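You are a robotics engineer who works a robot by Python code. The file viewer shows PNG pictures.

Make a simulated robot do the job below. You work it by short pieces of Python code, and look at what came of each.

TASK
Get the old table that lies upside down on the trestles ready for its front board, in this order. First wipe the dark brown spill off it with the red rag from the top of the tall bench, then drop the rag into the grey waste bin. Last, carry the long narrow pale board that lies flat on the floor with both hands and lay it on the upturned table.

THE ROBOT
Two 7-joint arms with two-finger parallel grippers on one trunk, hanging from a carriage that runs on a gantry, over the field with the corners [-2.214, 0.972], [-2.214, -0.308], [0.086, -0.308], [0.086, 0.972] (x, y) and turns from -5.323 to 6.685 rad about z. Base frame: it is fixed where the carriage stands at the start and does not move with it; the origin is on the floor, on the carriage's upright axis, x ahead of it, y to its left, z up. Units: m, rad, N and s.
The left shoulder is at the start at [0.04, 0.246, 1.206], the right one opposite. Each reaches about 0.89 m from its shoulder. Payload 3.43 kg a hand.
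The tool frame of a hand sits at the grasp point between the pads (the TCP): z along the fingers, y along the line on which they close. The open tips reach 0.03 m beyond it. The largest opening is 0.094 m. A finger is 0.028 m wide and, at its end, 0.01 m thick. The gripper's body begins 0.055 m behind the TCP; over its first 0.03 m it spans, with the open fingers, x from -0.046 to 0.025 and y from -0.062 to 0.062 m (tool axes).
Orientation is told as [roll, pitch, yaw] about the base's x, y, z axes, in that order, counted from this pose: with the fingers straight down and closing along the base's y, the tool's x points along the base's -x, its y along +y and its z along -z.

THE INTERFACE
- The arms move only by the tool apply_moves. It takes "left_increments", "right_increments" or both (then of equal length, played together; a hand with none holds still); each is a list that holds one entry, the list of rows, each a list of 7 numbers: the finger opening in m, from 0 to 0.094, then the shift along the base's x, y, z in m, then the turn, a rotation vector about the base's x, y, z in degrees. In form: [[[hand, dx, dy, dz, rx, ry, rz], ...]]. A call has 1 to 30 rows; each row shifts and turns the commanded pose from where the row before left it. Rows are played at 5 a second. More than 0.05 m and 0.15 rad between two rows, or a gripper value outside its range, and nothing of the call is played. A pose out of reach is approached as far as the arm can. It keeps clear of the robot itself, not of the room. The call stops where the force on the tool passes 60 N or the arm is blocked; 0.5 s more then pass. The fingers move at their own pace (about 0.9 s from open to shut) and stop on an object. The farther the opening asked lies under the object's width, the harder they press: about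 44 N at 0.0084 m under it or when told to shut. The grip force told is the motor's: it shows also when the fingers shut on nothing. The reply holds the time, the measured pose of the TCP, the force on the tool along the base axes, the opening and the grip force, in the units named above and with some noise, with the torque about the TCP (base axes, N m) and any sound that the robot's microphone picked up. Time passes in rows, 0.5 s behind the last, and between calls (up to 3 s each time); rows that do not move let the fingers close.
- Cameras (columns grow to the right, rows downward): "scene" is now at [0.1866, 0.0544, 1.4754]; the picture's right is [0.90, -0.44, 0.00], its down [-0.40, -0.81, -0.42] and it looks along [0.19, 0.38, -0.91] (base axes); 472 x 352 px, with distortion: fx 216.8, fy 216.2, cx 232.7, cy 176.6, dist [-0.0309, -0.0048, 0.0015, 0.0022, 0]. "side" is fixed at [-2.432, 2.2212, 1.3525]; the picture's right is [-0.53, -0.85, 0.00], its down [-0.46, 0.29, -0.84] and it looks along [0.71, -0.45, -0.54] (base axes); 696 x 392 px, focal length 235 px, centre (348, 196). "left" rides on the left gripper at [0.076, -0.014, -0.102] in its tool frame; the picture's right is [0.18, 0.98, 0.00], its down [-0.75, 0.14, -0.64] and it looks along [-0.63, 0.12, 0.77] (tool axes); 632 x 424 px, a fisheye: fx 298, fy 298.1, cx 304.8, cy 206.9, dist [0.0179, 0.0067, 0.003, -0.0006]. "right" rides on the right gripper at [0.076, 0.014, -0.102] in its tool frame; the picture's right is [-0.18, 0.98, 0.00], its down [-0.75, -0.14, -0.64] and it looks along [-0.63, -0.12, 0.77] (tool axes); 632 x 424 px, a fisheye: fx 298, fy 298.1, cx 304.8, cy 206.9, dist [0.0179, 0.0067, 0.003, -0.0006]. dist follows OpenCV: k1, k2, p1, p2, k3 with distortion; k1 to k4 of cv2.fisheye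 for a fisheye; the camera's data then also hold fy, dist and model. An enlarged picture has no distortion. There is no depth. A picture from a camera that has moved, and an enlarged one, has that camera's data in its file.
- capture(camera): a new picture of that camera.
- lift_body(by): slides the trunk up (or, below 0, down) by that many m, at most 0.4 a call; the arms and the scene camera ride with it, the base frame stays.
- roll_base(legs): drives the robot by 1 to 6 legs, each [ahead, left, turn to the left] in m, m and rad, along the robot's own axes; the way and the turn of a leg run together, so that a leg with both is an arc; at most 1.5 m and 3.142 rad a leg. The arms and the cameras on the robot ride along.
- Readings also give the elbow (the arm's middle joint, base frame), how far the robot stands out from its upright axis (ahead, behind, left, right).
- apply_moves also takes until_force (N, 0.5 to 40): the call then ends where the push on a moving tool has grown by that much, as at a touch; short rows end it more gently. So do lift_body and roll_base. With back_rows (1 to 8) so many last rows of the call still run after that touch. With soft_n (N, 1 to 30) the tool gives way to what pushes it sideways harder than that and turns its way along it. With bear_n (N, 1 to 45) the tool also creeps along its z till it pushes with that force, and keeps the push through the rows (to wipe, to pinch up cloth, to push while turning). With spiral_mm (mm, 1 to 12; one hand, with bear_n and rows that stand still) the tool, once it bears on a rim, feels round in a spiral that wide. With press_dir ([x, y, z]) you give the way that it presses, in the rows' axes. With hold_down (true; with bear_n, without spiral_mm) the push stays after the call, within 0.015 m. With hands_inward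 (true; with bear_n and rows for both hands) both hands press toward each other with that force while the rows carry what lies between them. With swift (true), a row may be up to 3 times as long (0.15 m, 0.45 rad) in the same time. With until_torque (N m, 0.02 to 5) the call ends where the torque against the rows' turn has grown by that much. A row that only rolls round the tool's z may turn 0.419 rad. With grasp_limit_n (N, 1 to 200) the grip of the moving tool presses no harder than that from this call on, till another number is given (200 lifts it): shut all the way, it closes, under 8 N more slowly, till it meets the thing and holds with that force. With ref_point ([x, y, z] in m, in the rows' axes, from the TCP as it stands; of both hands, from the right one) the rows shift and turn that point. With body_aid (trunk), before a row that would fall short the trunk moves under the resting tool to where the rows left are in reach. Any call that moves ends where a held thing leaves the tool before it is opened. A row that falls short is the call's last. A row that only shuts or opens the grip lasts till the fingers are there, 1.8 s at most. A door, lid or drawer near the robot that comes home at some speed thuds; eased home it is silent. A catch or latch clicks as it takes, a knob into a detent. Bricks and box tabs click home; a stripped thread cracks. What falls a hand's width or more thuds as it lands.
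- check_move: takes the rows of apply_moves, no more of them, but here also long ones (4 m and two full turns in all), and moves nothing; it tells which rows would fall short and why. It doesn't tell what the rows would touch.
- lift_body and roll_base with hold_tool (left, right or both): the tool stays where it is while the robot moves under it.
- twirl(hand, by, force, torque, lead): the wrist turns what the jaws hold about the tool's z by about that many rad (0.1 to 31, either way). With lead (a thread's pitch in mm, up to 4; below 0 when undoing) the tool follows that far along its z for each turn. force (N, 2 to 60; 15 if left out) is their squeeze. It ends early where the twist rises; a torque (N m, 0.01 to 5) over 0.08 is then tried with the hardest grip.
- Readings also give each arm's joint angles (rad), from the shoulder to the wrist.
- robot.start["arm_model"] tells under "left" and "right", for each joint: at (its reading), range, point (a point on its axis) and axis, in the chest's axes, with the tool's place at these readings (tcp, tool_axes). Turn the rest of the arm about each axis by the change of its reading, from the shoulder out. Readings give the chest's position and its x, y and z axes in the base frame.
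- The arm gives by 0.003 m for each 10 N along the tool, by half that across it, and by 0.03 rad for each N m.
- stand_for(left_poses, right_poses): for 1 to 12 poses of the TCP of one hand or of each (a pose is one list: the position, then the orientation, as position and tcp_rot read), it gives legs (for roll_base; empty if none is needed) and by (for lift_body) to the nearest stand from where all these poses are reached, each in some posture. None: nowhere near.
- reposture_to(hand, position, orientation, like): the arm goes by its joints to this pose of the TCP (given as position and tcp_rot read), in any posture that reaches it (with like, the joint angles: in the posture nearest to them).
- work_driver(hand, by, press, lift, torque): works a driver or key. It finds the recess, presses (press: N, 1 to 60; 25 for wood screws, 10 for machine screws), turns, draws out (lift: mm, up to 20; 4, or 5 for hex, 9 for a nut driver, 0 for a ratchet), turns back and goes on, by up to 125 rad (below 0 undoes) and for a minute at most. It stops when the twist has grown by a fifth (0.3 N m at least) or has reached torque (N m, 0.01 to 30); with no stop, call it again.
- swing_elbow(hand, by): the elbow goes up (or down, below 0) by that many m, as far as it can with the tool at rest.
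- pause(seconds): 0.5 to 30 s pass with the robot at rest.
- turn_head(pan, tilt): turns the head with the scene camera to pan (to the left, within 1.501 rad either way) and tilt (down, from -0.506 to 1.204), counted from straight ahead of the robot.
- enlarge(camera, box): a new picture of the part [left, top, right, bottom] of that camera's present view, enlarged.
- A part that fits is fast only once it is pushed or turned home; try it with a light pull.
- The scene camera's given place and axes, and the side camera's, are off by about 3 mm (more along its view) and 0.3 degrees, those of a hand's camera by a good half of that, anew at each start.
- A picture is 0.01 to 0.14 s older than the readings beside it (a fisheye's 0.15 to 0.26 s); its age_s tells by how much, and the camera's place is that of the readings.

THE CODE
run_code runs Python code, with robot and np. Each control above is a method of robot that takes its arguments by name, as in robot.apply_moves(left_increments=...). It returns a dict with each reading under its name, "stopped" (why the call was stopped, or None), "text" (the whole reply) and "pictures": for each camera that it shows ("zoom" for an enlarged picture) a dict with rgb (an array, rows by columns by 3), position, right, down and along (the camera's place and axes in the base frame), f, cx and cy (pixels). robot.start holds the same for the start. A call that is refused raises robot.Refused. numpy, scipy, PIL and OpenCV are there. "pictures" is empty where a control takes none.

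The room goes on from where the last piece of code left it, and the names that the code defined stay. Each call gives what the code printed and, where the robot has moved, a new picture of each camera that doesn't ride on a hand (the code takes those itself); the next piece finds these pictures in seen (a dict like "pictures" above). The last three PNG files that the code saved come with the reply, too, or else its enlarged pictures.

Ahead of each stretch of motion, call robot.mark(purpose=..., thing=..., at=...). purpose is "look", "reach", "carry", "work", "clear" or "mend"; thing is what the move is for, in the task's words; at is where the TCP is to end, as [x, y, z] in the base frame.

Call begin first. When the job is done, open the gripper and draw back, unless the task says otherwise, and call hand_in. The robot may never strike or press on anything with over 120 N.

Request:
begin()

```text
The code runs in /workdir/runs/start0.
clock: 0.0
left_position: [0.3874, 0.4805, 1.3794]
left_tcp_rot: [0.001, 0.003, 0.0]
left_ft_force: [0.6, -0.7, -0.4]
left_ft_torque: [0.0, 0.0, -0.02]
left_finger_gap: 0.0941
left_grip_force: 0.0
left_joint angles: [2.641, -0.094, 2.262, 1.248, -1.461, 2.011, 0.897]
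left_elbow: [0.2176, 0.2366, 1.4964]
right_position: [0.3924, 0.0095, 1.3749]
right_tcp_rot: [-0.001, -0.001, -0.001]
right_ft_force: [-0.3, 0.8, -0.3]
right_ft_torque: [-0.04, -0.01, 0.04]
right_finger_gap: 0.0943
right_grip_force: 0.0
right_joint angles: [2.669, 0.012, -2.354, 1.192, 1.456, 1.909, -0.967]
right_elbow: [0.2162, -0.2279, 1.5012]
trunk travel left (down, up): [-0.599, 0.182]
robot x, y, heading: [0.003, -0.0003, 0.003]
stands out: [0.493, 0.094, 0.543, 0.317]
chest position: [0.0002, 0.0007, 1.2071]
chest axes: [[1.0, 0.0, 0.0], [0.0, 1.0, 0.0], [0.0, 0.0, 1.0]]
head pan, tilt: [1.115, 1.136]
at 0 s; pictures: scene, side
```

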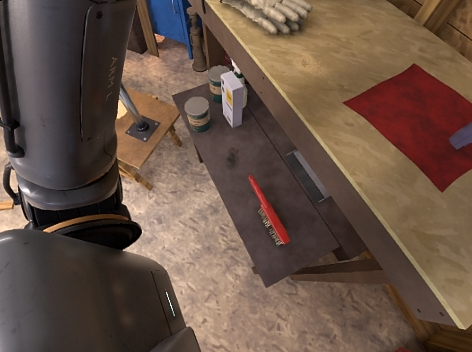

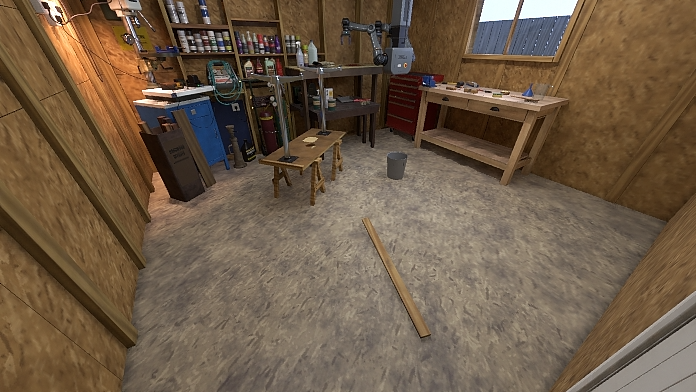

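```python
import numpy as np, cv2, json
from PIL import Image
print(robot.start.keys())
print(robot.start['arm_model'])
print({k:(v if k!='rgb' else v.shape) for k,v in robot.start['pictures']['scene'].items()})
print({k:(v if k!='rgb' else v.shape) for k,v in robot.start['pictures']['side'].items()})
r=robot.enlarge(camera='side',box=[240,50,420,210])
z1=r['pictures']['zoom']; print({k:(v if k!='rgb' else v.shape) for k,v in z1.items()})
Image.fromarray(z1['rgb']).save('a.png')
r=robot.enlarge(camera='side',box=[320,200,480,350])
z2=r['pictures']['zoom']
Image.fromarray(z2['rgb']).save('b.png')
r=robot.enlarge(camera='side',box=[250,110,360,190])
z3=r['pictures']['zoom']
Image.fromarray(z3['rgb']).save('c.png')
```

```text
dict_keys(['stopped', 'text', 'clock', 'left_position', 'left_tcp_rot', 'left_ft_force', 'left_ft_torque', 'left_finger_gap', 'left_grip_force', 'left_joint angles', 'left_elbow', 'right_position', 'right_tcp_rot', 'right_ft_force', 'right_ft_torque', 'right_finger_gap', 'right_grip_force', 'right_joint angles', 'right_elbow', 'trunk travel left (down, up)', 'robot x, y, heading', 'stands out', 'chest position', 'chest axes', 'head pan, tilt', 'pictures', 'arm_model'])
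{'left': {'at': [2.64016, -0.09425, 2.26212, 1.24861, -1.45997, 2.00992, 0.89727], 'range': [[-1.15192, 2.96706], [-0.40143, 2.56563], [-2.56563, 2.56563], [0.03491, 2.51327], [-1.46608, 1.46608], [-2.00713, 2.00713], [-3.00197, 3.00197]], 'point': [[0.04, 0.1732, 0.0], [0.04, 0.2462, 0.0], [0.0886, 0.2366, 0.0888], [0.2207, 0.2383, 0.2882], [0.4314, 0.4254, 0.3295], [0.3873, 0.4807, 0.3628], [0.3873, 0.4807, 0.3078]], 'axis': [[0.0, -1.0, 0.0], [-0.8769, 0.0, 0.4807], [-0.4786, 0.0941, -0.873], [-0.6467, 0.6347, 0.4229], [-0.2659, 0.3321, -0.905], [-0.782, -0.6232, 0.001], [0.001, 0.0004, 1.0]], 'slides': [False, False, False, False, False, False, False], 'tcp': [0.3871, 0.4807, 0.1728], 'tool_axes': [[-1.0, 0.0007, 0.001], [0.0007, 1.0, -0.0004], [-0.001, -0.0004, -1.0]]}, 'right': {'at': [2.66913, 0.01169, -2.35497, 1.19136, 1.45648, 1.90869, -0.96621], 'range': [[-1.15192, 2.96706], [-0.40143, 2.56563], [-2.56563, 2.56563], [0.03491, 2.51327], [-1.46608, 1.46608], [-2.00713, 2.00713], [-3.00197, 3.00197]], 'point': [[0.04, -0.1732, 0.0], [0.04, -0.2462, 0.0], [0.0862, -0.2474, 0.0905], [0.2139, -0.228, 0.2919], [0.4338, -0.0516, 0.3322], [0.3919, 0.009, 0.3581], [0.3919, 0.0091, 0.3031]], 'axis': [[0.0, -1.0, 0.0], [0.8905, 0.0, -0.455], [0.455, -0.0116, 0.8904], [-0.6267, 0.7062, 0.3294], [0.1883, -0.273, 0.9434], [-0.8228, -0.5684, -0.0003], [0.0002, 0.0003, -1.0]], 'slides': [False, False, False, False, False, False, False], 'tcp': [0.392, 0.0091, 0.1681], 'tool_axes': [[-1.0, 0.0001, -0.0002], [0.0001, 1.0, 0.0003], [0.0002, 0.0003, -1.0]]}}
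{'position': array([0.1866, 0.0544, 1.4754]), 'right': array([ 0.8983, -0.4394,  0.    ]), 'down': array([-0.3984, -0.8145, -0.4218]), 'along': array([ 0.1854,  0.3789, -0.9067]), 'f': 216.8, 'cx': 232.7, 'cy': 176.6, 'fy': 216.2, 'dist': array([-0.0309, -0.0048,  0.0015,  0.0022,  0.    ]), 'model': 'radial', 'age_s': 0.02, 'rgb': (352, 472, 3)}
{'position': array([-2.432 ,  2.2212,  1.3525]), 'right': array([-0.5329, -0.8462,  0.    ]), 'down': array([-0.4586,  0.2888, -0.8404]), 'along': array([ 0.7111, -0.4478, -0.542 ]), 'f': 235.2, 'cx': 348.0, 'cy': 196.0, 'age_s': 0.018, 'rgb': (392, 696, 3)}
{'position': array([-2.432 ,  2.2212,  1.3525]), 'right': array([-0.5329, -0.8462,  0.    ]), 'down': array([-0.4586,  0.2888, -0.8404]), 'along': array([ 0.7111, -0.4478, -0.542 ]), 'f': 576.2, 'cx': 392.1, 'cy': 357.7, 'age_s': 0.018, 'rgb': (392, 696, 3)}
at 0 s; pictures: a.png, b.png, c.png
```

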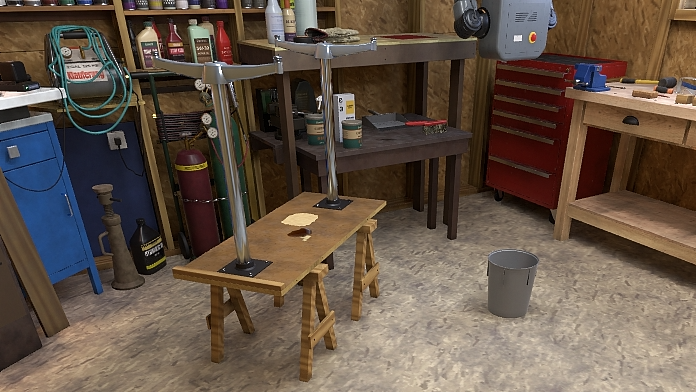

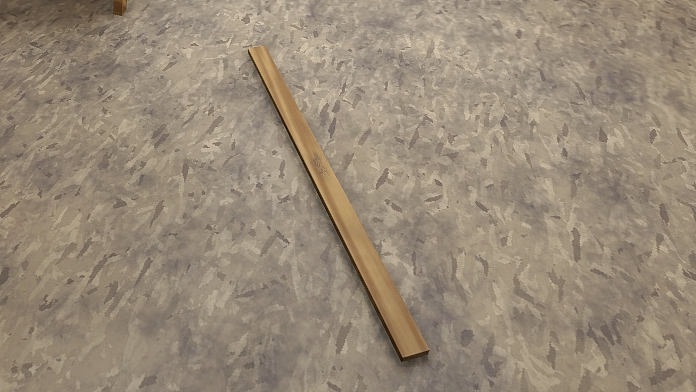

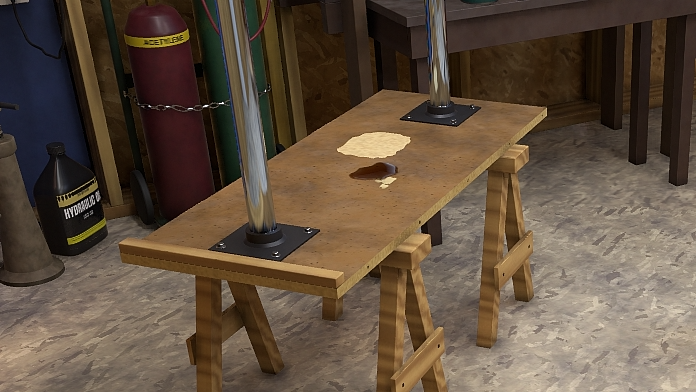

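```python
def ray(p,u,v):
    fx=p['f']; fy=p.get('fy',fx)
    K=np.array([[fx,0,p['cx']],[0,fy,p['cy']],[0,0,1.]])
    pt=np.array([[[u,v]]],float)
    m=p.get('model')
    if m is None or p.get('dist') is None:
        x,y=(u-p['cx'])/fx,(v-p['cy'])/fy
    elif 'fish' in m:
        x,y=cv2.fisheye.undistortPoints(pt,K,np.array(p['dist'],float)[:4])[0,0]
    else:
        x,y=cv2.undistortPoints(pt,K,np.array(p['dist'],float))[0,0]
    d=np.array(p['right'])*x+np.array(p['down'])*y+np.array(p['along'])
    return np.array(p['position'],float), d/np.linalg.norm(d)
def onz(p,u,v,z):
    o,d=ray(p,u,v); return o+d*(z-o[2])/d[2]
def proj(p,P):
    P=np.atleast_2d(np.array(P,float))-p['position']
    c=np.stack([P@p['right'],P@p['down'],P@p['along']],1)
    fx=p['f']; fy=p.get('fy',fx)
    K=np.array([[fx,0,p['cx']],[0,fy,p['cy']],[0,0,1.]])
    m=p.get('model')
    if m is None or p.get('dist') is None:
        return np.stack([fx*c[:,0]/c[:,2]+p['cx'],fy*c[:,1]/c[:,2]+p['cy']],1)
    if 'fish' in m:
        return cv2.fisheye.projectPoints(c[:,None,:],np.zeros(3),np.zeros(3),K,np.array(p['dist'],float)[:4])[0][:,0]
    return cv2.projectPoints(c,np.zeros(3),np.zeros(3),K,np.array(p['dist'],float))[0][:,0]
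def tri(*obs):
    A=np.zeros((3,3));b=np.zeros(3);rs=[]
    for p,u,v in obs:
        o,d=ray(p,u,v);M=np.eye(3)-np.outer(d,d);A+=M;b+=M@o;rs.append((o,M))
    X=np.linalg.solve(A,b)
    return X,[float(np.linalg.norm(M@(X-o))) for o,M in rs]
def zoom(cam,box,name=None):
    z=robot.enlarge(camera=cam,box=box)['pictures']['zoom']
    if name: Image.fromarray(z['rgb']).save(name)
    return z
def cap(cam,name=None,s=1):
    p=robot.capture(camera=cam)['pictures'][cam]
    if name:
        im=Image.fromarray(p['rgb'])
        if s!=1: im=im.resize((im.width*s,im.height*s),Image.BICUBIC)
        im.save(name)
    return p
np.set_printoptions(precision=4,suppress=True)
for uv in [(249,48),(265,46),(429,350),(402,358)]:
    print(onz(z2,*uv,0.02))
print('bin base',onz(z1,508,308,0), 'top', onz(z1,513,259,0.28))
for uv in [(218,360),(305,380),(331,348),(356,319),(375,295),(279,305)]:
    print('trestle foot',onz(z1,*uv,0))
pl=cap('left','a.png');pr=cap('right','b.png')
zs=zoom('side',[290,40,400,102],'c.png')
print({k:(v if k!='rgb' else v.shape) for k,v in pl.items()})
```

```text
[-1.0707  1.2119  0.02  ]
[-1.0913  1.158   0.02  ]
[-2.1049  1.4783  0.02  ]
[-2.0861  1.5382  0.02  ]
bin base [-0.5784  0.3692  0.    ] top [-0.6056  0.4029  0.28  ]
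trestle foot [-0.2737  1.7476  0.    ]
trestle foot [-0.6101  1.4945  0.    ]
trestle foot [-0.4454  1.2913  0.    ]
trestle foot [-0.2725  1.0675  0.    ]
trestle foot [-0.1001  0.858   0.    ]
trestle foot [0.0618 1.3253 0.    ]
{'position': array([0.312 , 0.4645, 1.4812]), 'right': array([-0.1847,  0.9828,  0.0011]), 'down': array([0.7538, 0.141 , 0.6418]), 'along': array([ 0.6305,  0.1193, -0.7669]), 'f': 298.0, 'cx': 304.8, 'cy': 206.9, 'fy': 298.1, 'dist': array([ 0.0179,  0.0067,  0.003 , -0.0006]), 'model': 'fisheye', 'age_s': 0.236, 'rgb': (424, 632, 3)}
at 0 s; pictures: a.png, b.png, c.png
```

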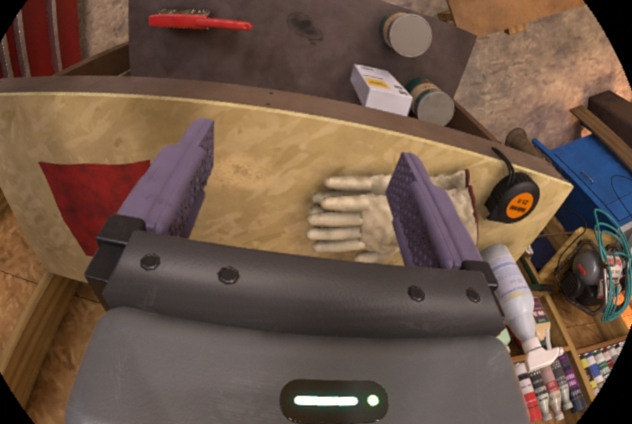

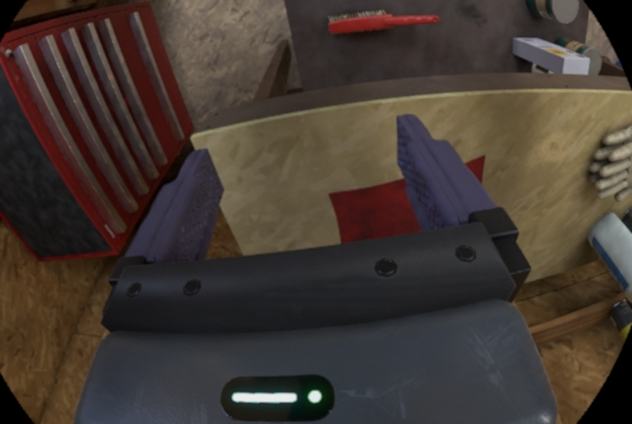

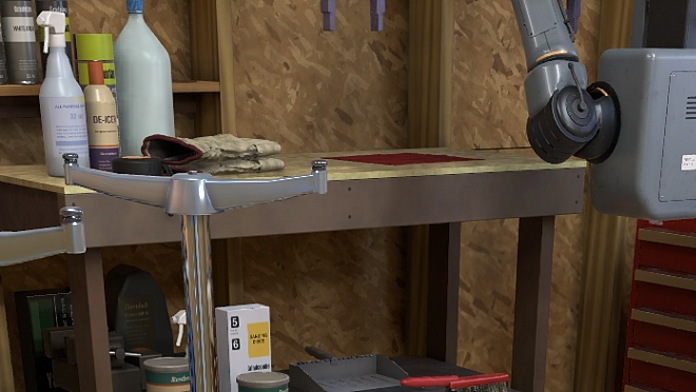

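```python
ps=cap('scene')
zr=zoom('scene',[320,50,472,200],'a.png')
zrr=zoom('right',[300,120,520,270],'b.png')
zrl=zoom('left',[0,120,220,280],'c.png')
print(tri((ps,343,103),(pr,485,155)))
print(tri((ps,442,192),(pr,330,193),(pl,39,162)))
print(tri((ps,464,329),(pr,191,134)))
print(tri((ps,464,329),(pr,191,134),(zs,586,163)))
```

```text
(array([0.5649, 0.2647, 1.1094]), [0.0014707110601825497, 0.0014707110601826403])
(array([0.6005, 0.0093, 1.1073]), [0.001273810350641572, 0.001273560334331025, 0.0020011230540275256])
(array([ 0.4536, -0.1624,  1.1159]), [0.0009864628646370384, 0.000986462864636933])
(array([ 0.4606, -0.1691,  1.103 ]), [0.002076474555123401, 0.0024174752367932878, 0.0009443372621825072])
at 0 s; pictures: a.png, b.png, c.png
```

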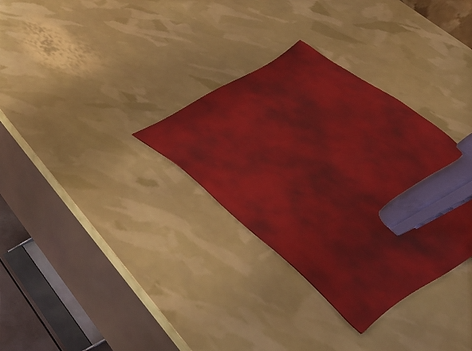

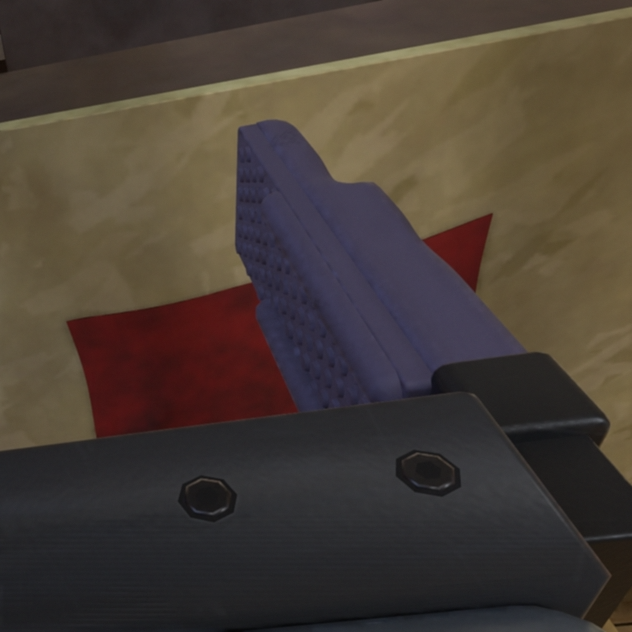

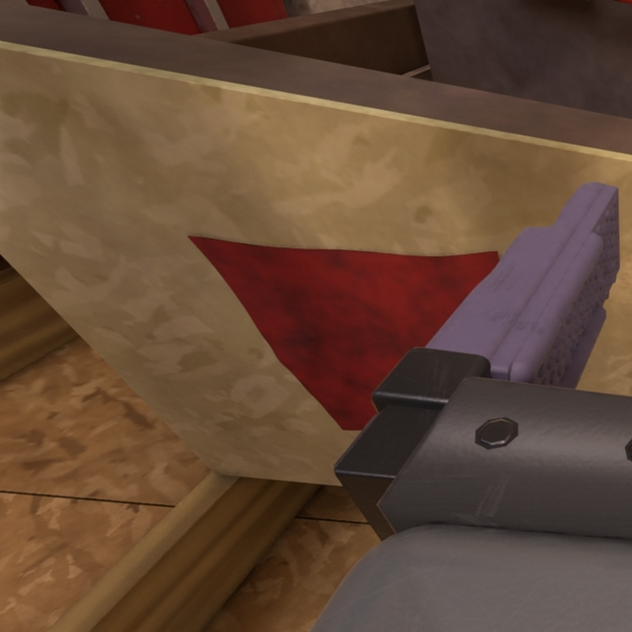

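```python
print(tri((zr,132,134),(zrr,493,213)))
print(tri((zr,361,334),(zrr,67,321),(zrl,188,236)))
for uv in [(132,134),(301,40),(361,334)]: print(onz(zr,*uv,1.108))
zt=zoom('scene',[100,70,210,200],'a.png')
zt2=zoom('left',[420,0,600,100],'b.png')
zt3=zoom('side',[285,125,335,160],'c.png')
```

```text
(array([0.5665, 0.2678, 1.107 ]), [0.0013446563305300342, 0.001344656330530009])
(array([0.6   , 0.0075, 1.1079]), [0.0020227161775459414, 0.0005135244440938012, 0.002071420256892732])
[0.5643 0.2658 1.108 ]
[0.8284 0.2946 1.108 ]
[0.5968 0.0075 1.108 ]
at 0 s; pictures: a.png, b.png, c.png
```

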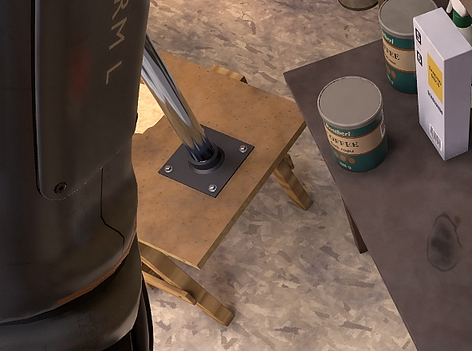

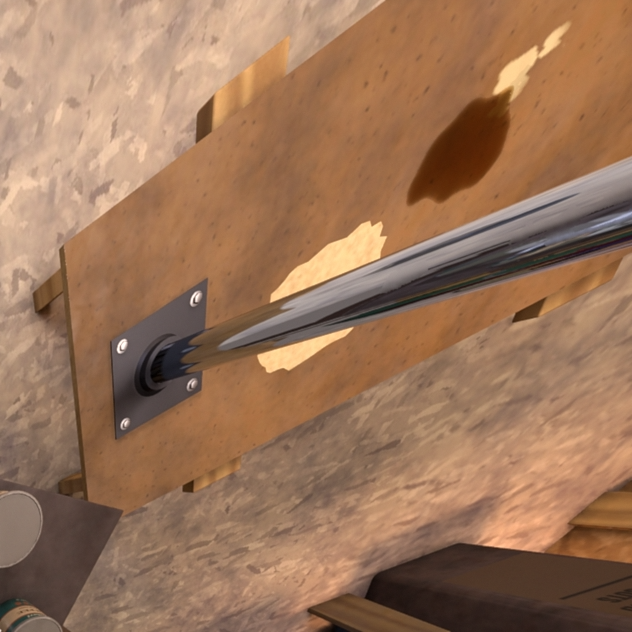

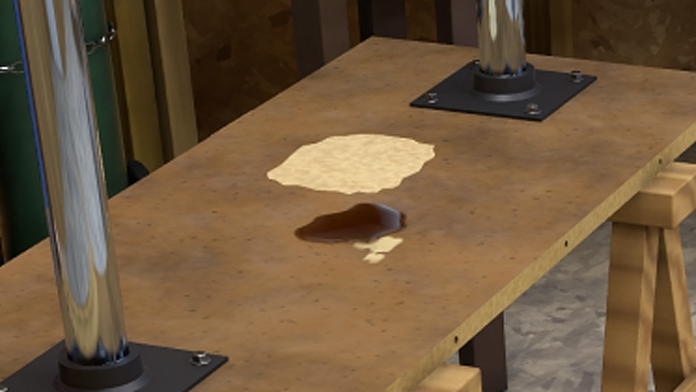

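```python
print('near corner', tri((zt,199,266),(zt2,64,246),(z3,547,108)))
print('far corner', tri((zt,306,120),(z3,382,90)))
print('plate corners')
print(tri((zt,158,172),(zt2,207,278),(zt3,542,120)))
print(tri((zt,216,196),(zt2,112,342),(zt3,597,77)))
print(tri((zt,254,146),(zt2,116,439)))
print(tri((zt2,571,22),(zt3,368,263)))
for H in [0.44,0.45,0.46]:
    print(H,[onz(z3,*uv,H) for uv in [(547,108),(382,90),(336,288),(120,253)]])
```

```text
near corner (array([-0.0312,  0.7453,  0.458 ]), [0.004484315178395434, 0.0046589128647761945, 0.0014451156419013726])
far corner (array([0.3041, 1.0229, 0.4531]), [0.013926014907614815, 0.01392601490761467])
plate corners
(array([-0.0461,  1.0033,  0.4632]), [0.003068631961657746, 0.0031134468540149843, 0.001350391695120361])
(array([0.0485, 0.8872, 0.4636]), [0.003850931003637863, 0.0039845730934541445, 0.0024202650892033275])
(array([0.1637, 0.9818, 0.4602]), [0.0024667756889396094, 0.0024667756889396055])
(array([-0.3192,  1.3227,  0.4636]), [0.0021214507940320055, 0.0021214507940318025])
0.44 [array([0.0171, 0.7138, 0.44  ]), array([0.3778, 1.0024, 0.44  ]), array([-0.6526,  1.5693,  0.44  ]), array([-0.2965,  1.8558,  0.44  ])]
0.45 [array([-0.0097,  0.7304,  0.45  ]), array([0.347 , 1.0158, 0.45  ]), array([-0.6721,  1.5765,  0.45  ]), array([-0.3199,  1.8598,  0.45  ])]
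0.46 [array([-0.0365,  0.7469,  0.46  ]), array([0.3162, 1.0291, 0.46  ]), array([-0.6916,  1.5836,  0.46  ]), array([-0.3433,  1.8638,  0.46  ])]
at 0 s; pictures: none, as the robot has not moved
```

```python
H=0.458
A=onz(z3,547,108,H);B=onz(z3,382,90,H);C=onz(z3,336,288,H);D=onz(z3,120,253,H)
eL=(C-A+D-B);eL/=np.linalg.norm(eL); eW=np.array([eL[1],-eL[0],0])
print(A,B,C,D,eL,eW,np.linalg.norm(C-A),np.linalg.norm(B-A),np.arctan2(eW[1],eW[0]))
def T(P): P=np.array(P)-A; return np.array([P@eL,P@eW,P[2]+H])
def onplane(p,u,v,P0,n):
    o,d=ray(p,u,v); return o+d*((P0-o)@n)/(d@n)
p1=(onz(z3,400,119,H+.004)+onz(z3,480,106,H+.004))/2; p2=(onz(z3,209,249,H+.004)+onz(z3,320,230,H+.004))/2
print('posts',p1,p2,T(p1),T(p2))
for uv in [(400,119),(480,106),(458,126),(209,249),(320,230),(281,261)]: print('plate',T(onz(z3,*uv,H+.004)))
for uv in [(70,154),(319,160),(319,193),(190,212)]: P=onplane(zs,*uv,p1,eL); print('foot1',P,T(P))
for uv in [(156,57),(279,58),(279,74),(215,82)]: P=onplane(z1,*uv,p2,eL); print('foot2',P,T(P))
sp=[onz(zt3,*uv,H) for uv in [(294,233),(320,217),(362,204),(400,209),(407,222),(385,235),(350,243),(310,241)]]
for P in sp: print('spill',P,T(P))
for uv in [(408,203),(445,198),(490,170),(510,125),(505,95),(475,100),(435,145)]: print('spill L',onz(zt2,*uv,H))
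for uv in [(336,279),(344,273),(120,243),(131,238)]: print('batten',T(onz(z3,*uv,H+.018)))
print(robot.stand_for(left_poses=[[0.713,0.151,1.138,0,0,0],[0.713,0.151,1.36,0,0,0]]))
print(robot.stand_for(right_poses=[[0.713,0.151,1.138,0,0,0],[0.713,0.151,1.36,0,0,0]]))
zb=zoom('side',[375,140,420,185],'a.png')
zro=zoom('side',[330,0,430,90],'b.png')
zba=zoom('side',[255,145,315,180],'c.png')
```

```text
[-0.0312  0.7436  0.458 ] [0.3224 1.0265 0.458 ] [-0.6877  1.5822  0.458 ] [-0.3386  1.863   0.458 ] [-0.6182  0.786   0.    ] [0.786  0.6182 0.    ] 1.0650414270185633 0.45282261047313616 0.666467181310218
posts [0.0673 0.9879 0.462 ] [-0.4318  1.6161  0.462 ] [0.1312 0.2285 0.462 ] [0.9335 0.2245 0.462 ]
plate [0.2097 0.2995 0.462 ]
plate [0.0527 0.1574 0.462 ]
plate [0.2102 0.1473 0.462 ]
plate [1.0068 0.2997 0.462 ]
plate [0.8601 0.1494 0.462 ]
plate [1.0077 0.1462 0.462 ]
foot1 [0.2416 1.125  1.1743] [0.1312 0.4502 1.1743]
foot1 [-0.1096  0.8488  1.1754] [0.1312 0.0034 1.1754]
foot1 [-0.1089  0.8494  1.129 ] [0.1312 0.0043 1.129 ]
foot1 [0.0723 0.9918 1.0946] [0.1312 0.2348 1.0946]
foot2 [-0.2579  1.7528  1.1601] [0.9335 0.4457 1.1601]
foot2 [-0.611   1.4751  1.1713] [ 0.9335 -0.0035  1.1713]
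foot2 [-0.6069  1.4784  1.1278] [0.9335 0.0017 1.1278]
foot2 [-0.4231  1.6229  1.0957] [0.9335 0.2356 1.0957]
spill [-0.197   1.3446  0.458 ] [0.575  0.2412 0.458 ]
spill [-0.1713  1.3068  0.458 ] [0.5293 0.238  0.458 ]
spill [-0.1606  1.2583  0.458 ] [0.4846 0.2165 0.458 ]
spill [-0.1923  1.2332  0.458 ] [0.4845 0.176  0.458 ]
spill [-0.2274  1.2426  0.458 ] [0.5135 0.1543 0.458 ]
spill [-0.2472  1.2747  0.458 ] [0.551  0.1586 0.458 ]
spill [-0.2485  1.3109  0.458 ] [0.5803 0.1799 0.458 ]
spill [-0.224   1.3403  0.458 ] [0.5882 0.2173 0.458 ]
spill L [-0.1727  1.2659  0.458 ]
spill L [-0.1871  1.3185  0.458 ]
spill L [-0.219   1.3575  0.458 ]
spill L [-0.2525  1.34    0.458 ]
spill L [-0.2684  1.3031  0.458 ]
spill L [-0.2575  1.2653  0.458 ]
spill L [-0.2195  1.2497  0.458 ]
batten [ 1.0657 -0.0001  0.476 ]
batten [ 1.0396 -0.0016  0.476 ]
batten [1.0649 0.4498 0.476 ]
batten [1.0392 0.4449 0.476 ]
{'stopped': None, 'text': 'legs: [[0.0862, 0.0, 0.0], [0.0, 0.0, -0.524]]\nby: 0.1', 'legs': [[0.0862, 0.0, 0.0], [0.0, 0.0, -0.524]], 'by': 0.1, 'pictures': {}}
{'stopped': None, 'text': 'legs: [[0.0862, 0.15, 0.0], [0.0, 0.0, 0.524]]\nby: 0.1', 'legs': [[0.0862, 0.15, 0.0], [0.0, 0.0, 0.524]], 'by': 0.1, 'pictures': {}}
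at 0 s; pictures: scene, side, a.png, b.png, c.png
```

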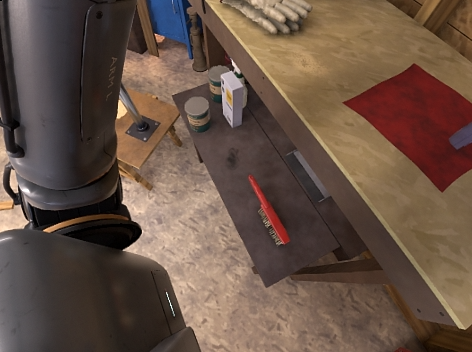

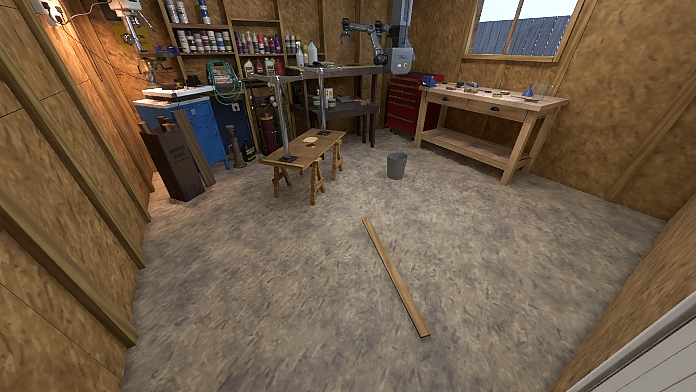

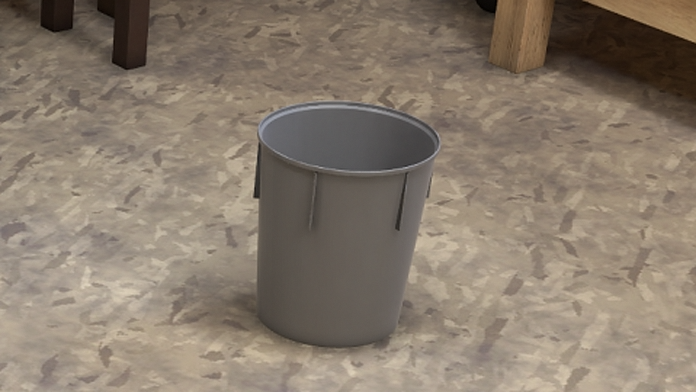

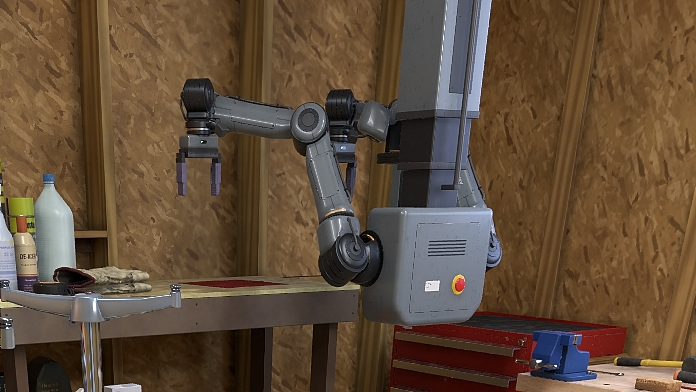

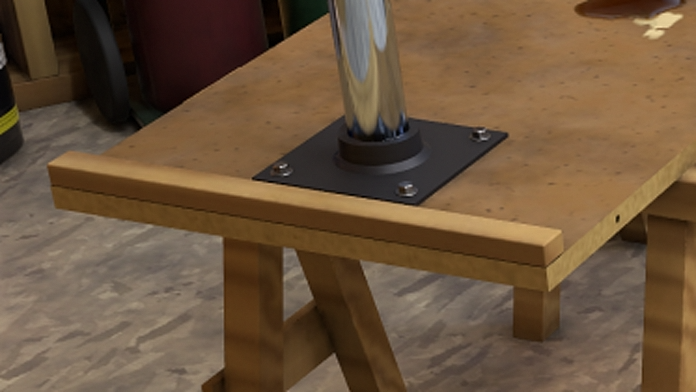

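```python
from scipy.spatial.transform import Rotation as Rot
from scipy.optimize import least_squares
AM=robot.start['arm_model']
R0=np.diag([-1.,1,-1])
def Rtool(rpy): return Rot.from_euler('xyz',rpy).as_matrix()@R0
def rpy_of(R): return Rot.from_matrix(R@R0.T).as_euler('xyz')
def fk(h,q):
    m=AM[h];R=np.eye(3);t=np.zeros(3);pts=[]
    for i in range(7):
        p=np.array(m['point'][i]);a=np.array(m['axis'][i]);a=a/np.linalg.norm(a)
        pts.append(R@p+t)
        Ri=Rot.from_rotvec(a*(q[i]-m['at'][i])).as_matrix()
        t=t+R@(p-Ri@p);R=R@Ri
    return R@np.array(m['tcp'])+t, R@np.array(m['tool_axes']).T, np.array(pts)
def ik(h,P,Rg,q0,w=0.003):
    rg=np.array(AM[h]['range']);q0=np.clip(q0,rg[:,0]+1e-3,rg[:,1]-1e-3)
    def f(q):
        p,R,_=fk(h,q)
        return np.r_[p-P,0.3*Rot.from_matrix(R@Rg.T).as_rotvec(),w*(q-q0)]
    s=least_squares(f,q0,bounds=(rg[:,0],rg[:,1]),max_nfev=60)
    return s.x,np.linalg.norm(s.fun[:6])
for h in ['left','right']:
    print(fk(h,np.zeros(7)))
rag=(onz(zr,301,40,1.108)+onz(zr,361,334,1.108))/2;print(rag)
S=robot.start
for h in ['left','right']:
  for tgt in [(0.713,0.151),(0.68,0.151),(0.63,0.151)]:
    for pit in [0,-15]:
        d=np.array([*tgt,1.138])-S[h+'_position']
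        r=robot.check_move(**{h+'_increments':[[[0.06,d[0],d[1],d[2]+0.05,0,pit,0],[0.06,0,0,-0.05,0,0,0]]]})
        print(h,tgt,pit,r['text'])
# bin
for z in [0.24,0.26,0.28,0.30]:
    a,b,c,d=[onz(zb,*uv,z) for uv in [(258,130),(440,144),(350,101),(345,176)]]
    print(z,(a+b)/2,(c+d)/2,np.linalg.norm(a-b),np.linalg.norm(c-d))
a,b,d=[onz(zb,*uv,0) for uv in [(257,312),(398,322),(325,347)]];print((a+b)/2,np.linalg.norm(a-b),d)
```

```text
(array([ 0.04  ,  0.2463, -0.8901]), array([[-1.    , -0.    , -0.    ],
       [-0.    ,  1.    , -0.0001],
       [ 0.    , -0.0001, -1.    ]]), array([[ 0.04  ,  0.1732,  0.    ],
       [ 0.04  ,  0.2462,  0.    ],
       [ 0.0401,  0.2462, -0.1017],
       [ 0.0714,  0.2462, -0.3388],
       [ 0.0401,  0.2462, -0.6219],
       [ 0.0401,  0.2462, -0.7001],
       [ 0.0401,  0.2462, -0.7551]]))
(array([ 0.0401, -0.2462, -0.89  ]), array([[-1.    ,  0.    ,  0.    ],
       [ 0.    ,  1.    ,  0.0002],
       [-0.    ,  0.0002, -1.    ]]), array([[ 0.04  , -0.1732,  0.    ],
       [ 0.04  , -0.2462,  0.    ],
       [ 0.04  , -0.2462, -0.1016],
       [ 0.0713, -0.2462, -0.3388],
       [ 0.0401, -0.2462, -0.6219],
       [ 0.0401, -0.2462, -0.7   ],
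       [ 0.04  , -0.2462, -0.755 ]]))
[0.7126 0.1511 1.108 ]
left (0.713, 0.151) 0 left hand would fall short: row 1, 2 (row 1: joint 5, 6 at its end (1 is at the shoulder); short by 0.498 m and 0.0 rad; the last pose is in reach with the trunk moved by 0.05 m; with body_aid the robot looks for a place from which the rows are in reach)
left (0.713, 0.151) -15 left hand would fall short: row 1, 2 (row 1: joint 5, 6 at its end (1 is at the shoulder); short by 0.5 m and 0.262 rad; another posture of the arm reaches the last pose; with body_aid the robot looks for a place from which the rows are in reach)
left (0.68, 0.151) 0 left hand would fall short: row 1, 2 (row 1: joint 5, 6 at its end (1 is at the shoulder); short by 0.477 m and 0.0 rad; another posture of the arm reaches the last pose; with body_aid the robot looks for a place from which the rows are in reach)
left (0.68, 0.151) -15 left hand would fall short: row 1, 2 (row 1: joint 5, 6 at its end (1 is at the shoulder); short by 0.479 m and 0.279 rad; another posture of the arm reaches the last pose; with body_aid the robot looks for a place from which the rows are in reach)
left (0.63, 0.151) 0 left hand would fall short: row 1, 2 (row 1: joint 5, 6 at its end (1 is at the shoulder); short by 0.45 m and 0.0 rad; another posture of the arm reaches the last pose; with body_aid the robot looks for a place from which the rows are in reach)
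left (0.63, 0.151) -15 left hand would fall short: row 1, 2 (row 1: joint 5, 6 at its end (1 is at the shoulder); short by 0.45 m and 0.279 rad; another posture of the arm reaches the last pose; with body_aid the robot looks for a place from which the rows are in reach)
right (0.713, 0.151) 0 right hand would fall short: row 1, 2 (row 1: joint 2, 3, 6 at its end (1 is at the shoulder); short by 0.18 m and 0.0 rad; no clear posture reaches the last pose from here; with body_aid the robot looks for a place from which the rows are in reach)
right (0.713, 0.151) -15 right hand would fall short: row 1, 2 (row 1: joint 3, 5 at its end (1 is at the shoulder); short by 0.347 m and 0.227 rad; no clear posture reaches the last pose from here; with body_aid the robot looks for a place from which the rows are in reach)
right (0.68, 0.151) 0 right hand would fall short: row 1, 2 (row 1: joint 2, 3, 6 at its end (1 is at the shoulder); short by 0.146 m and 0.0 rad; no clear posture reaches the last pose from here; with body_aid the robot looks for a place from which the rows are in reach)
right (0.68, 0.151) -15 right hand would fall short: row 1, 2 (row 1: joint 3, 5 at its end (1 is at the shoulder); short by 0.336 m and 0.244 rad; no clear posture reaches the last pose from here; it does with the tool turned by [0.349, -0.367, 0.087] rad about the base axes; with body_aid the robot looks for a place from which the rows are in reach)
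right (0.63, 0.151) 0 right hand would fall short: row 1, 2 (row 1: joint 2, 3 at its end (1 is at the shoulder); short by 0.104 m and 0.0 rad; no clear posture reaches the last pose from here; it does with the tool turned by [0.367, -0.367, 0.0] rad about the base axes; with body_aid the robot looks for a place from which the rows are in reach)
right (0.63, 0.151) -15 right hand would fall short: row 1, 2 (row 1: joint 3, 5 at its end (1 is at the shoulder); short by 0.31 m and 0.244 rad; no clear posture reaches the last pose from here; it does with the tool turned by [0.244, 0.0, 0.07] rad about the base axes; with body_aid the robot looks for a place from which the rows are in reach)
0.24 [-0.5389  0.3333  0.24  ] [-0.5386  0.3344  0.24  ] 0.24453851045847586 0.26183271051328966
0.26 [-0.5729  0.3673  0.26  ] [-0.5727  0.3683  0.26  ] 0.24014231251764967 0.25712560560518544
0.28 [-0.607   0.4012  0.28  ] [-0.6067  0.4023  0.28  ] 0.235746114576823 0.2524185006970814
0.3 [-0.641   0.4351  0.3   ] [-0.6407  0.4362  0.3   ] 0.23134991663599652 0.24771139578897738
[-0.5904  0.383   0.    ] 0.19453612099214473 [-0.6544  0.4441  0.    ]
at 0 s; pictures: scene, side
```

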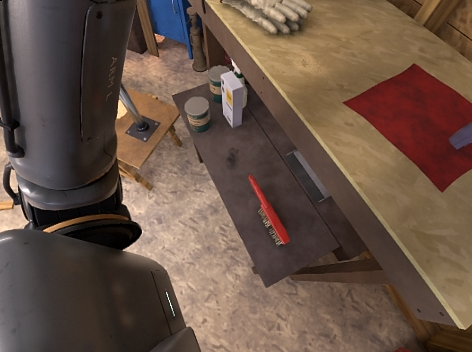

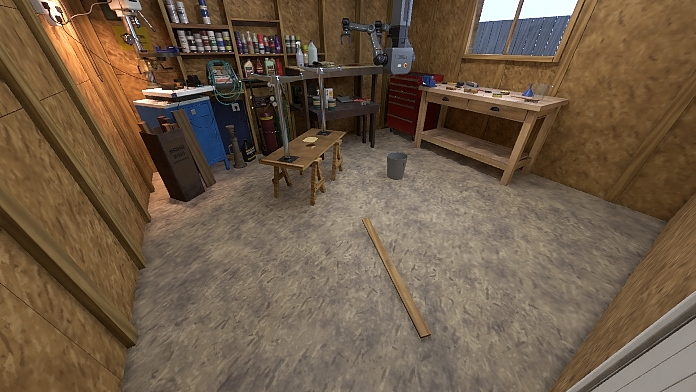

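```python
Z={}
for h in ['left','right']:
    m=AM[h];R=np.eye(3);ax=[]
    for i in range(7):
        a=np.array(m['axis'][i]);a/=np.linalg.norm(a);ax.append(np.round(R@a));R=R@Rot.from_rotvec(-a*m['at'][i]).as_matrix()
    print(h,np.array(ax).tolist())
def margin(h,q):
    rg=np.array(AM[h]['range']);return np.minimum(q-rg[:,0],rg[:,1]-q)
def sols(h,P,rpy,n=40,seed=0):
    rng=np.random.default_rng(seed);rg=np.array(AM[h]['range']);out=[]
    for i in range(n):
        q,e=ik(h,np.array(P),Rtool(rpy),rng.uniform(rg[:,0],rg[:,1])*0.8,w=0.0005)
        if e<1e-3: out.append((margin(h,q).min(),q,fk(h,q)[2][3]))
    out.sort(key=lambda x:x[1][2]);return out
np.set_printoptions(precision=3,suppress=True,linewidth=160)
for P in [(0.63,0.151,-0.245),(0.60,0.2,-0.03),(0.45,0.25,-0.05)]:
    print('P',P)
    for mg,q,el in sols('left',P,[0,0,0],24): print(round(mg,2),q,el)
```

```text
left [[0.0, -1.0, 0.0], [1.0, 0.0, -0.0], [0.0, -0.0, 1.0], [-0.0, -1.0, 0.0], [1.0, -0.0, -0.0], [0.0, -1.0, 0.0], [0.0, 0.0, 1.0]]
right [[0.0, -1.0, 0.0], [-1.0, 0.0, -0.0], [0.0, 0.0, -1.0], [0.0, -1.0, -0.0], [-1.0, 0.0, -0.0], [0.0, -1.0, -0.0], [0.0, 0.0, -1.0]]
P (0.63, 0.151, -0.245)
0.26 [ 1.867  0.167 -2.2    1.033 -1.211  0.541  2.443] [0.369 0.278 0.081]
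0.1 [ 1.781  0.192 -2.002  0.955 -1.369  0.392  2.328] [0.373 0.283 0.058]
0.0 [ 1.717  0.203 -1.848  0.898 -1.466  0.266  2.26 ] [0.376 0.285 0.041]
0.0 [ 1.717  0.203 -1.848  0.898 -1.466  0.266  2.26 ] [0.376 0.285 0.041]
P (0.6, 0.2, -0.03)
0.05 [ 2.297  0.161 -2.39   1.059 -1.416  0.933  2.231] [0.308 0.28  0.207]
0.0 [ 2.277  0.169 -2.349  1.034 -1.466  0.899  2.198] [0.311 0.281 0.202]
0.0 [ 2.277  0.169 -2.349  1.034 -1.466  0.899  2.198] [0.311 0.281 0.202]
0.0 [ 2.277  0.169 -2.349  1.034 -1.466  0.899  2.198] [0.311 0.281 0.202]
0.0 [ 2.303 -0.293  2.46   1.034  1.466  0.9   -2.033] [0.302 0.167 0.203]
0.0 [ 2.351 -0.269  2.566  1.094  1.338  0.978 -2.12 ] [0.294 0.173 0.214]
0.0 [ 2.351 -0.269  2.566  1.095  1.338  0.978 -2.12 ] [0.294 0.173 0.214]
P (0.45, 0.25, -0.05)
0.16 [ 2.655  0.587 -2.404  1.91  -1.203  0.759  2.66 ] [0.198 0.416 0.249]
0.06 [ 2.515  0.673 -2.191  1.879 -1.41   0.675  2.602] [0.219 0.437 0.217]
0.0 [ 2.469  0.694 -2.124  1.87  -1.466  0.648  2.589] [0.226 0.442 0.207]
0.0 [-0.473  2.566  0.716  1.913 -1.179  0.768  2.668] [0.196 0.414 0.252]
0.0 [-0.473  2.566  0.716  1.913 -1.179  0.768  2.668] [0.196 0.414 0.252]
0.01 [-0.487  2.555  0.738  1.91  -1.204  0.759  2.66 ] [0.198 0.416 0.249]
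at 0 s; pictures: none, as the robot has not moved
```

```python
def Rz(a): return Rot.from_euler('z',a).as_matrix()
def to_chest(P,base,cz): return Rz(-base[2])@(np.array(P)-np.array([base[0],base[1],cz]))
def best(h,P,rpy,q0,wq=0.0):
    rg=np.array(AM[h]['range']);mid=rg.mean(1);hw=(rg[:,1]-rg[:,0])/2;Rg=Rtool(rpy);q0=np.array(q0,float)
    def f(q):
        p,R,_=fk(h,q)
        return np.r_[p-P,0.3*Rot.from_matrix(R@Rg.T).as_rotvec(),0.004*((q-mid)/hw)**3,wq*(q-q0)]
    s=least_squares(f,np.clip(q0,rg[:,0]+.01,rg[:,1]-.01),bounds=(rg[:,0],rg[:,1]),max_nfev=300)
    return s.x,np.linalg.norm(s.fun[:6])
base=(0.08,0.17,0.5)
for cz in [1.207,1.33,1.37]:
    q=[2,0.4,-2.3,1.4,-1,0.6,1]
    for z in [1.138,1.22,1.34]:
        P=to_chest([rag[0],rag[1],z],base,cz)
        q,e=best('right',P,[0,0,np.radians(96.5)-base[2]],q)
        print(cz,z,P,q,round(e,4),margin('right',q).min().round(2),fk('right',q)[2][3])
def Wd(L,W,z=None):
    P=A+L*eL+W*eW
    if z is not None: P=np.array([P[0],P[1],z])
    return P
hT=np.arctan2(eW[1],eW[0])
b2=(*Wd(0.42,-0.36)[:2],hT+0.55);print(b2)
for cz in [0.85,0.95,1.0]:
    for L,W,z in [(0.535,0.195,0.7),(0.535,0.195,0.49),(0.65,0.28,0.49),(0.42,0.11,0.49)]:
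        P=to_chest(Wd(L,W,z),b2,cz)
        q,e=best('right',P,[0,0,hT+np.pi/2-b2[2]],q)
        el=Rz(b2[2])@fk('right',q)[2][3]+[b2[0],b2[1],cz]
        print(cz,P,q,round(e,4),margin('right',q).min().round(2),T(el))
```

```text
1.207 1.138 [ 0.546 -0.32  -0.069] [ 2.429  0.53  -2.461  1.467 -1.299  0.744  1.094] 0.0001 0.11 [ 0.256 -0.4    0.213]
1.207 1.22 [ 0.546 -0.32   0.013] [ 2.533  0.384 -2.566  1.293 -1.411  0.956  0.912] 0.0002 0.0 [ 0.245 -0.357  0.248]
1.207 1.34 [ 0.546 -0.32   0.133] [ 2.685  0.344 -2.566  1.236 -1.466  1.024  0.86 ] 0.0537 0.0 [ 0.207 -0.344  0.28 ]
1.33 1.138 [ 0.546 -0.32  -0.192] [ 2.148  0.675 -2.287  1.551 -1.25   0.447  1.174] 0.0001 0.22 [ 0.285 -0.439  0.135]
1.33 1.22 [ 0.546 -0.32  -0.11 ] [ 2.344  0.591 -2.397  1.511 -1.284  0.637  1.135] 0.0001 0.17 [ 0.266 -0.417  0.188]
1.33 1.34 [ 0.546 -0.32   0.01 ] [ 2.533  0.389 -2.566  1.304 -1.4    0.951  0.925] 0.0002 0.0 [ 0.244 -0.359  0.248]
1.37 1.138 [ 0.546 -0.32  -0.232] [ 2.042  0.7   -2.235  1.546 -1.232  0.363  1.175] 0.0 0.23 [ 0.294 -0.446  0.108]
1.37 1.22 [ 0.546 -0.32  -0.15 ] [ 2.252  0.637 -2.341  1.539 -1.268  0.541  1.161] 0.0001 0.2 [ 0.276 -0.43   0.163]
1.37 1.34 [ 0.546 -0.32  -0.03 ] [ 2.501  0.457 -2.534  1.408 -1.311  0.858  1.041] 0.0001 0.03 [ 0.247 -0.38   0.235]
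(np.float64(-0.5737921356731793), np.float64(0.851142076571534), np.float64(1.2164671813102181))
0.85 [ 0.533 -0.192 -0.15 ] [ 2.229  0.442 -2.237  1.63  -1.188  0.564  1.648] 0.0 0.28 [0.264 0.091 1.028]
0.85 [ 0.533 -0.192 -0.36 ] [ 1.687  0.492 -2.065  1.511 -1.137  0.127  1.572] 0.0 0.33 [0.278 0.139 0.871]
0.85 [ 0.666 -0.138 -0.36 ] [ 1.576 -0.07  -2.416  0.546 -1.045  0.697  1.359] 0.0003 0.15 [0.445 0.067 0.828]
0.85 [ 0.401 -0.246 -0.36 ] [ 1.707  0.843 -2.068  2.051 -1.177 -0.097  1.716] 0.0 0.29 [0.159 0.135 0.869]
0.95 [ 0.533 -0.192 -0.25 ] [ 1.984  0.486 -2.163  1.626 -1.162  0.341  1.652] 0.0 0.3 [0.268 0.123 1.059]
0.95 [ 0.533 -0.192 -0.46 ] [ 1.398  0.457 -1.931  1.301 -1.11  -0.037  1.414] 0.0 0.36 [0.288 0.132 0.885]
0.95 [ 0.666 -0.138 -0.46 ] [ 1.345 -0.142 -2.566  0.326 -0.846  0.746  1.445] 0.0111 0.0 [0.453 0.041 0.85 ]
0.95 [ 0.401 -0.246 -0.46 ] [ 1.342  0.819 -1.911  1.851 -1.118 -0.286  1.543] 0.0 0.35 [0.165 0.13  0.882]
1.0 [ 0.533 -0.192 -0.3  ] [ 1.852  0.494 -2.123  1.588 -1.15   0.24   1.626] 0.0 0.32 [0.273 0.133 1.071]
1.0 [ 0.533 -0.192 -0.51 ] [ 1.248  0.419 -1.833  1.149 -1.093 -0.113  1.292] 0.0 0.37 [0.295 0.118 0.89 ]
1.0 [ 0.666 -0.138 -0.51 ] [ 1.256 -0.138 -2.566  0.289 -0.764  0.689  1.474] 0.0255 0.0 [0.446 0.033 0.872]
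1.0 [ 0.401 -0.246 -0.51 ] [ 1.157  0.792 -1.803  1.721 -1.079 -0.36   1.423] 0.0 0.39 [0.166 0.118 0.889]
at 0 s; pictures: none, as the robot has not moved
```

```python
ST=dict(robot.start)
def upd(r,show=True):
    global ST
    for k,v in r.items():
        if k!='pictures': ST[k]=v
    if show: print(r['text'])
    return r
def leg_to(x,y,h,cur=None):
    c=np.array(ST['robot x, y, heading'] if cur is None else cur,float);th=h-c[2]
    d=(Rz(-c[2])@np.array([x-c[0],y-c[1],0]))[:2]
    if abs(th)>1e-4:
        V=np.array([[np.sin(th),-(1-np.cos(th))],[1-np.cos(th),np.sin(th)]])/th;d=np.linalg.solve(V,d)
    return [float(d[0]),float(d[1]),float(th)]
def leg_path(cur,leg,n=20):
    out=[]
    for s in np.linspace(0,1,n):
        th=leg[2]*s;d=np.array(leg[:2])*s
        if abs(th)>1e-6: d=np.array([[np.sin(th),-(1-np.cos(th))],[1-np.cos(th),np.sin(th)]])/th@d
        w=Rz(cur[2])[:2,:2]@d;out.append([cur[0]+w[0],cur[1]+w[1],cur[2]+th])
    return np.array(out)
robot.mark(purpose='reach',thing='red rag',at=[0.713,0.151,1.138])
upd(robot.lift_body(by=0.16),False)
lg=leg_to(0.078,0.17,0.5);print(lg)
upd(robot.roll_base(legs=[lg]),False);print(ST['stopped'])
upd(robot.turn_head(pan=-0.4,tilt=0.95))
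```

```text
[0.11621325648545254, 0.1477945396612278, 0.497]
None
clock: 6.4
left_position: [0.1913, 0.7764, 1.5392]
left_tcp_rot: [0.0, 0.002, 0.49]
left_ft_force: [-0.3, -0.1, -0.1]
left_ft_torque: [0.03, -0.01, 0.01]
left_finger_gap: 0.0941
left_grip_force: 0.0
left_joint angles: [2.641, -0.094, 2.262, 1.25, -1.461, 2.011, 0.897]
left_elbow: [0.1574, 0.4848, 1.657]
right_position: [0.4182, 0.3627, 1.5336]
right_tcp_rot: [-0.001, 0.0, 0.491]
right_ft_force: [0.0, 0.3, 0.4]
right_ft_torque: [0.01, 0.01, -0.01]
right_finger_gap: 0.0943
right_grip_force: 0.1
right_joint angles: [2.669, 0.012, -2.354, 1.192, 1.457, 1.908, -0.965]
right_elbow: [0.3727, 0.0707, 1.6564]
trunk travel left (down, up): [-0.76, 0.021]
robot x, y, heading: [0.0723, 0.1687, 0.489]
stands out: [0.493, 0.094, 0.543, 0.317]
chest position: [0.0763, 0.1697, 1.3674]
chest axes: [[0.8821, 0.4711, 0.0], [-0.4711, 0.8821, 0.0], [0.0, 0.0, 1.0]]
head pan, tilt: [-0.4, 0.951]
at 6 s; pictures: scene, side
```

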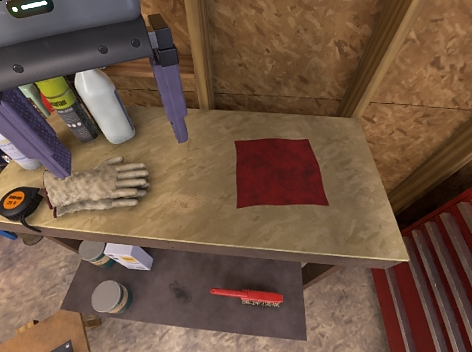

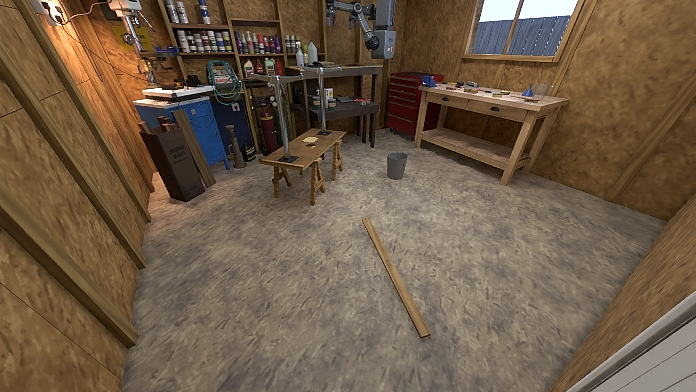

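```python
p=seen['scene']
cs=[onz(p,*uv,1.108) for uv in [(234,140),(309,139),(329,205),(236,208)]];print(np.array(cs),np.mean(cs,0))
print(tri((p,236,208),(zr,132,134),(zrr,493,213)),tri((p,329,205),(zr,361,334),(zrr,67,321),(zrl,188,236)))
def chest(): return np.array(ST['chest position']),np.array(ST['chest axes']).T
def w2c(P): c,R=chest();return R.T@(np.array(P)-c)
def c2w(P): c,R=chest();return np.array(P)@R.T+c
def head(): c,R=chest();return np.arctan2(R[1,0],R[0,0])
yawR=np.radians(96.5)
pre=np.array([0.712,0.151,1.225])
qg,e=best('right',w2c(pre),[0,0,yawR-head()],[2.25,0.64,-2.34,1.54,-1.27,0.54,1.16]);print(qg,e)
q0=np.array(ST['right_joint angles'])
for s in np.linspace(0,1,11):
    P,R,pts=fk('right',q0+(qg-q0)*s);print(round(s,1),c2w(P),chest()[1]@R[:,2],c2w(pts[3]))
d=pre-ST['right_position']
print(robot.check_move(right_increments=[[[0.07,*d,0,0,np.degrees(yawR-0.491)]]])['text'])
print(robot.check_move(right_increments=[[[0.07,*d,0,0,np.degrees(0.11-0.491)]]])['text'])
```

```text
[[0.83  0.297 1.108]
 [0.86  0.036 1.108]
 [0.6   0.009 1.108]
 [0.567 0.269 1.108]] [0.714 0.153 1.108]
(array([0.568, 0.269, 1.106]), [0.0005740510547007861, 0.001414988372188361, 0.0013773593798290045]) (array([0.6  , 0.008, 1.108]), [0.0011595695549483844, 0.0020421620624505774, 0.00019960642132246166, 0.0022314411806273605])
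[ 2.26   0.608 -2.351  1.509 -1.266  0.568  1.145] 5.956189684464123e-05
0.0 [0.417 0.362 1.535] [-0.001  0.001 -1.   ] [0.372 0.069 1.659]
0.1 [0.417 0.37  1.528] [-0.221  0.019 -0.975] [0.393 0.057 1.652]
0.2 [0.429 0.386 1.521] [-0.392  0.104 -0.914] [0.412 0.044 1.644]
0.3 [0.456 0.403 1.509] [-0.489  0.232 -0.841] [0.43  0.031 1.634]
0.4 [0.496 0.416 1.489] [-0.503  0.37  -0.781] [0.448 0.018 1.623]
0.5 [0.546 0.417 1.458] [-0.442  0.483 -0.756] [0.464 0.004 1.61 ]
0.6 [0.6   0.402 1.416] [-0.331  0.541 -0.773] [ 0.478 -0.01   1.597]
0.7 [0.649 0.366 1.365] [-0.202  0.523 -0.828] [ 0.491 -0.025  1.583]
0.8 [0.687 0.31  1.312] [-0.089  0.42  -0.903] [ 0.503 -0.04   1.567]
0.9 [0.708 0.236 1.262] [-0.017  0.239 -0.971] [ 0.512 -0.055  1.552]
1.0 [0.712 0.151 1.225] [ 0.  0. -1.] [ 0.52  -0.071  1.535]
right hand would fall short: row 1 (row 1: joint 3, 5 at its end (1 is at the shoulder); short by 0.465 m and 1.169 rad; another posture of the arm reaches the last pose; with body_aid the robot looks for a place from which the rows are in reach)
right hand would fall short: row 1 (row 1: joint 3, 5 at its end (1 is at the shoulder); short by 0.465 m and 0.384 rad; another posture of the arm reaches the last pose; with body_aid the robot looks for a place from which the rows are in reach)
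at 6 s; pictures: scene, side
```

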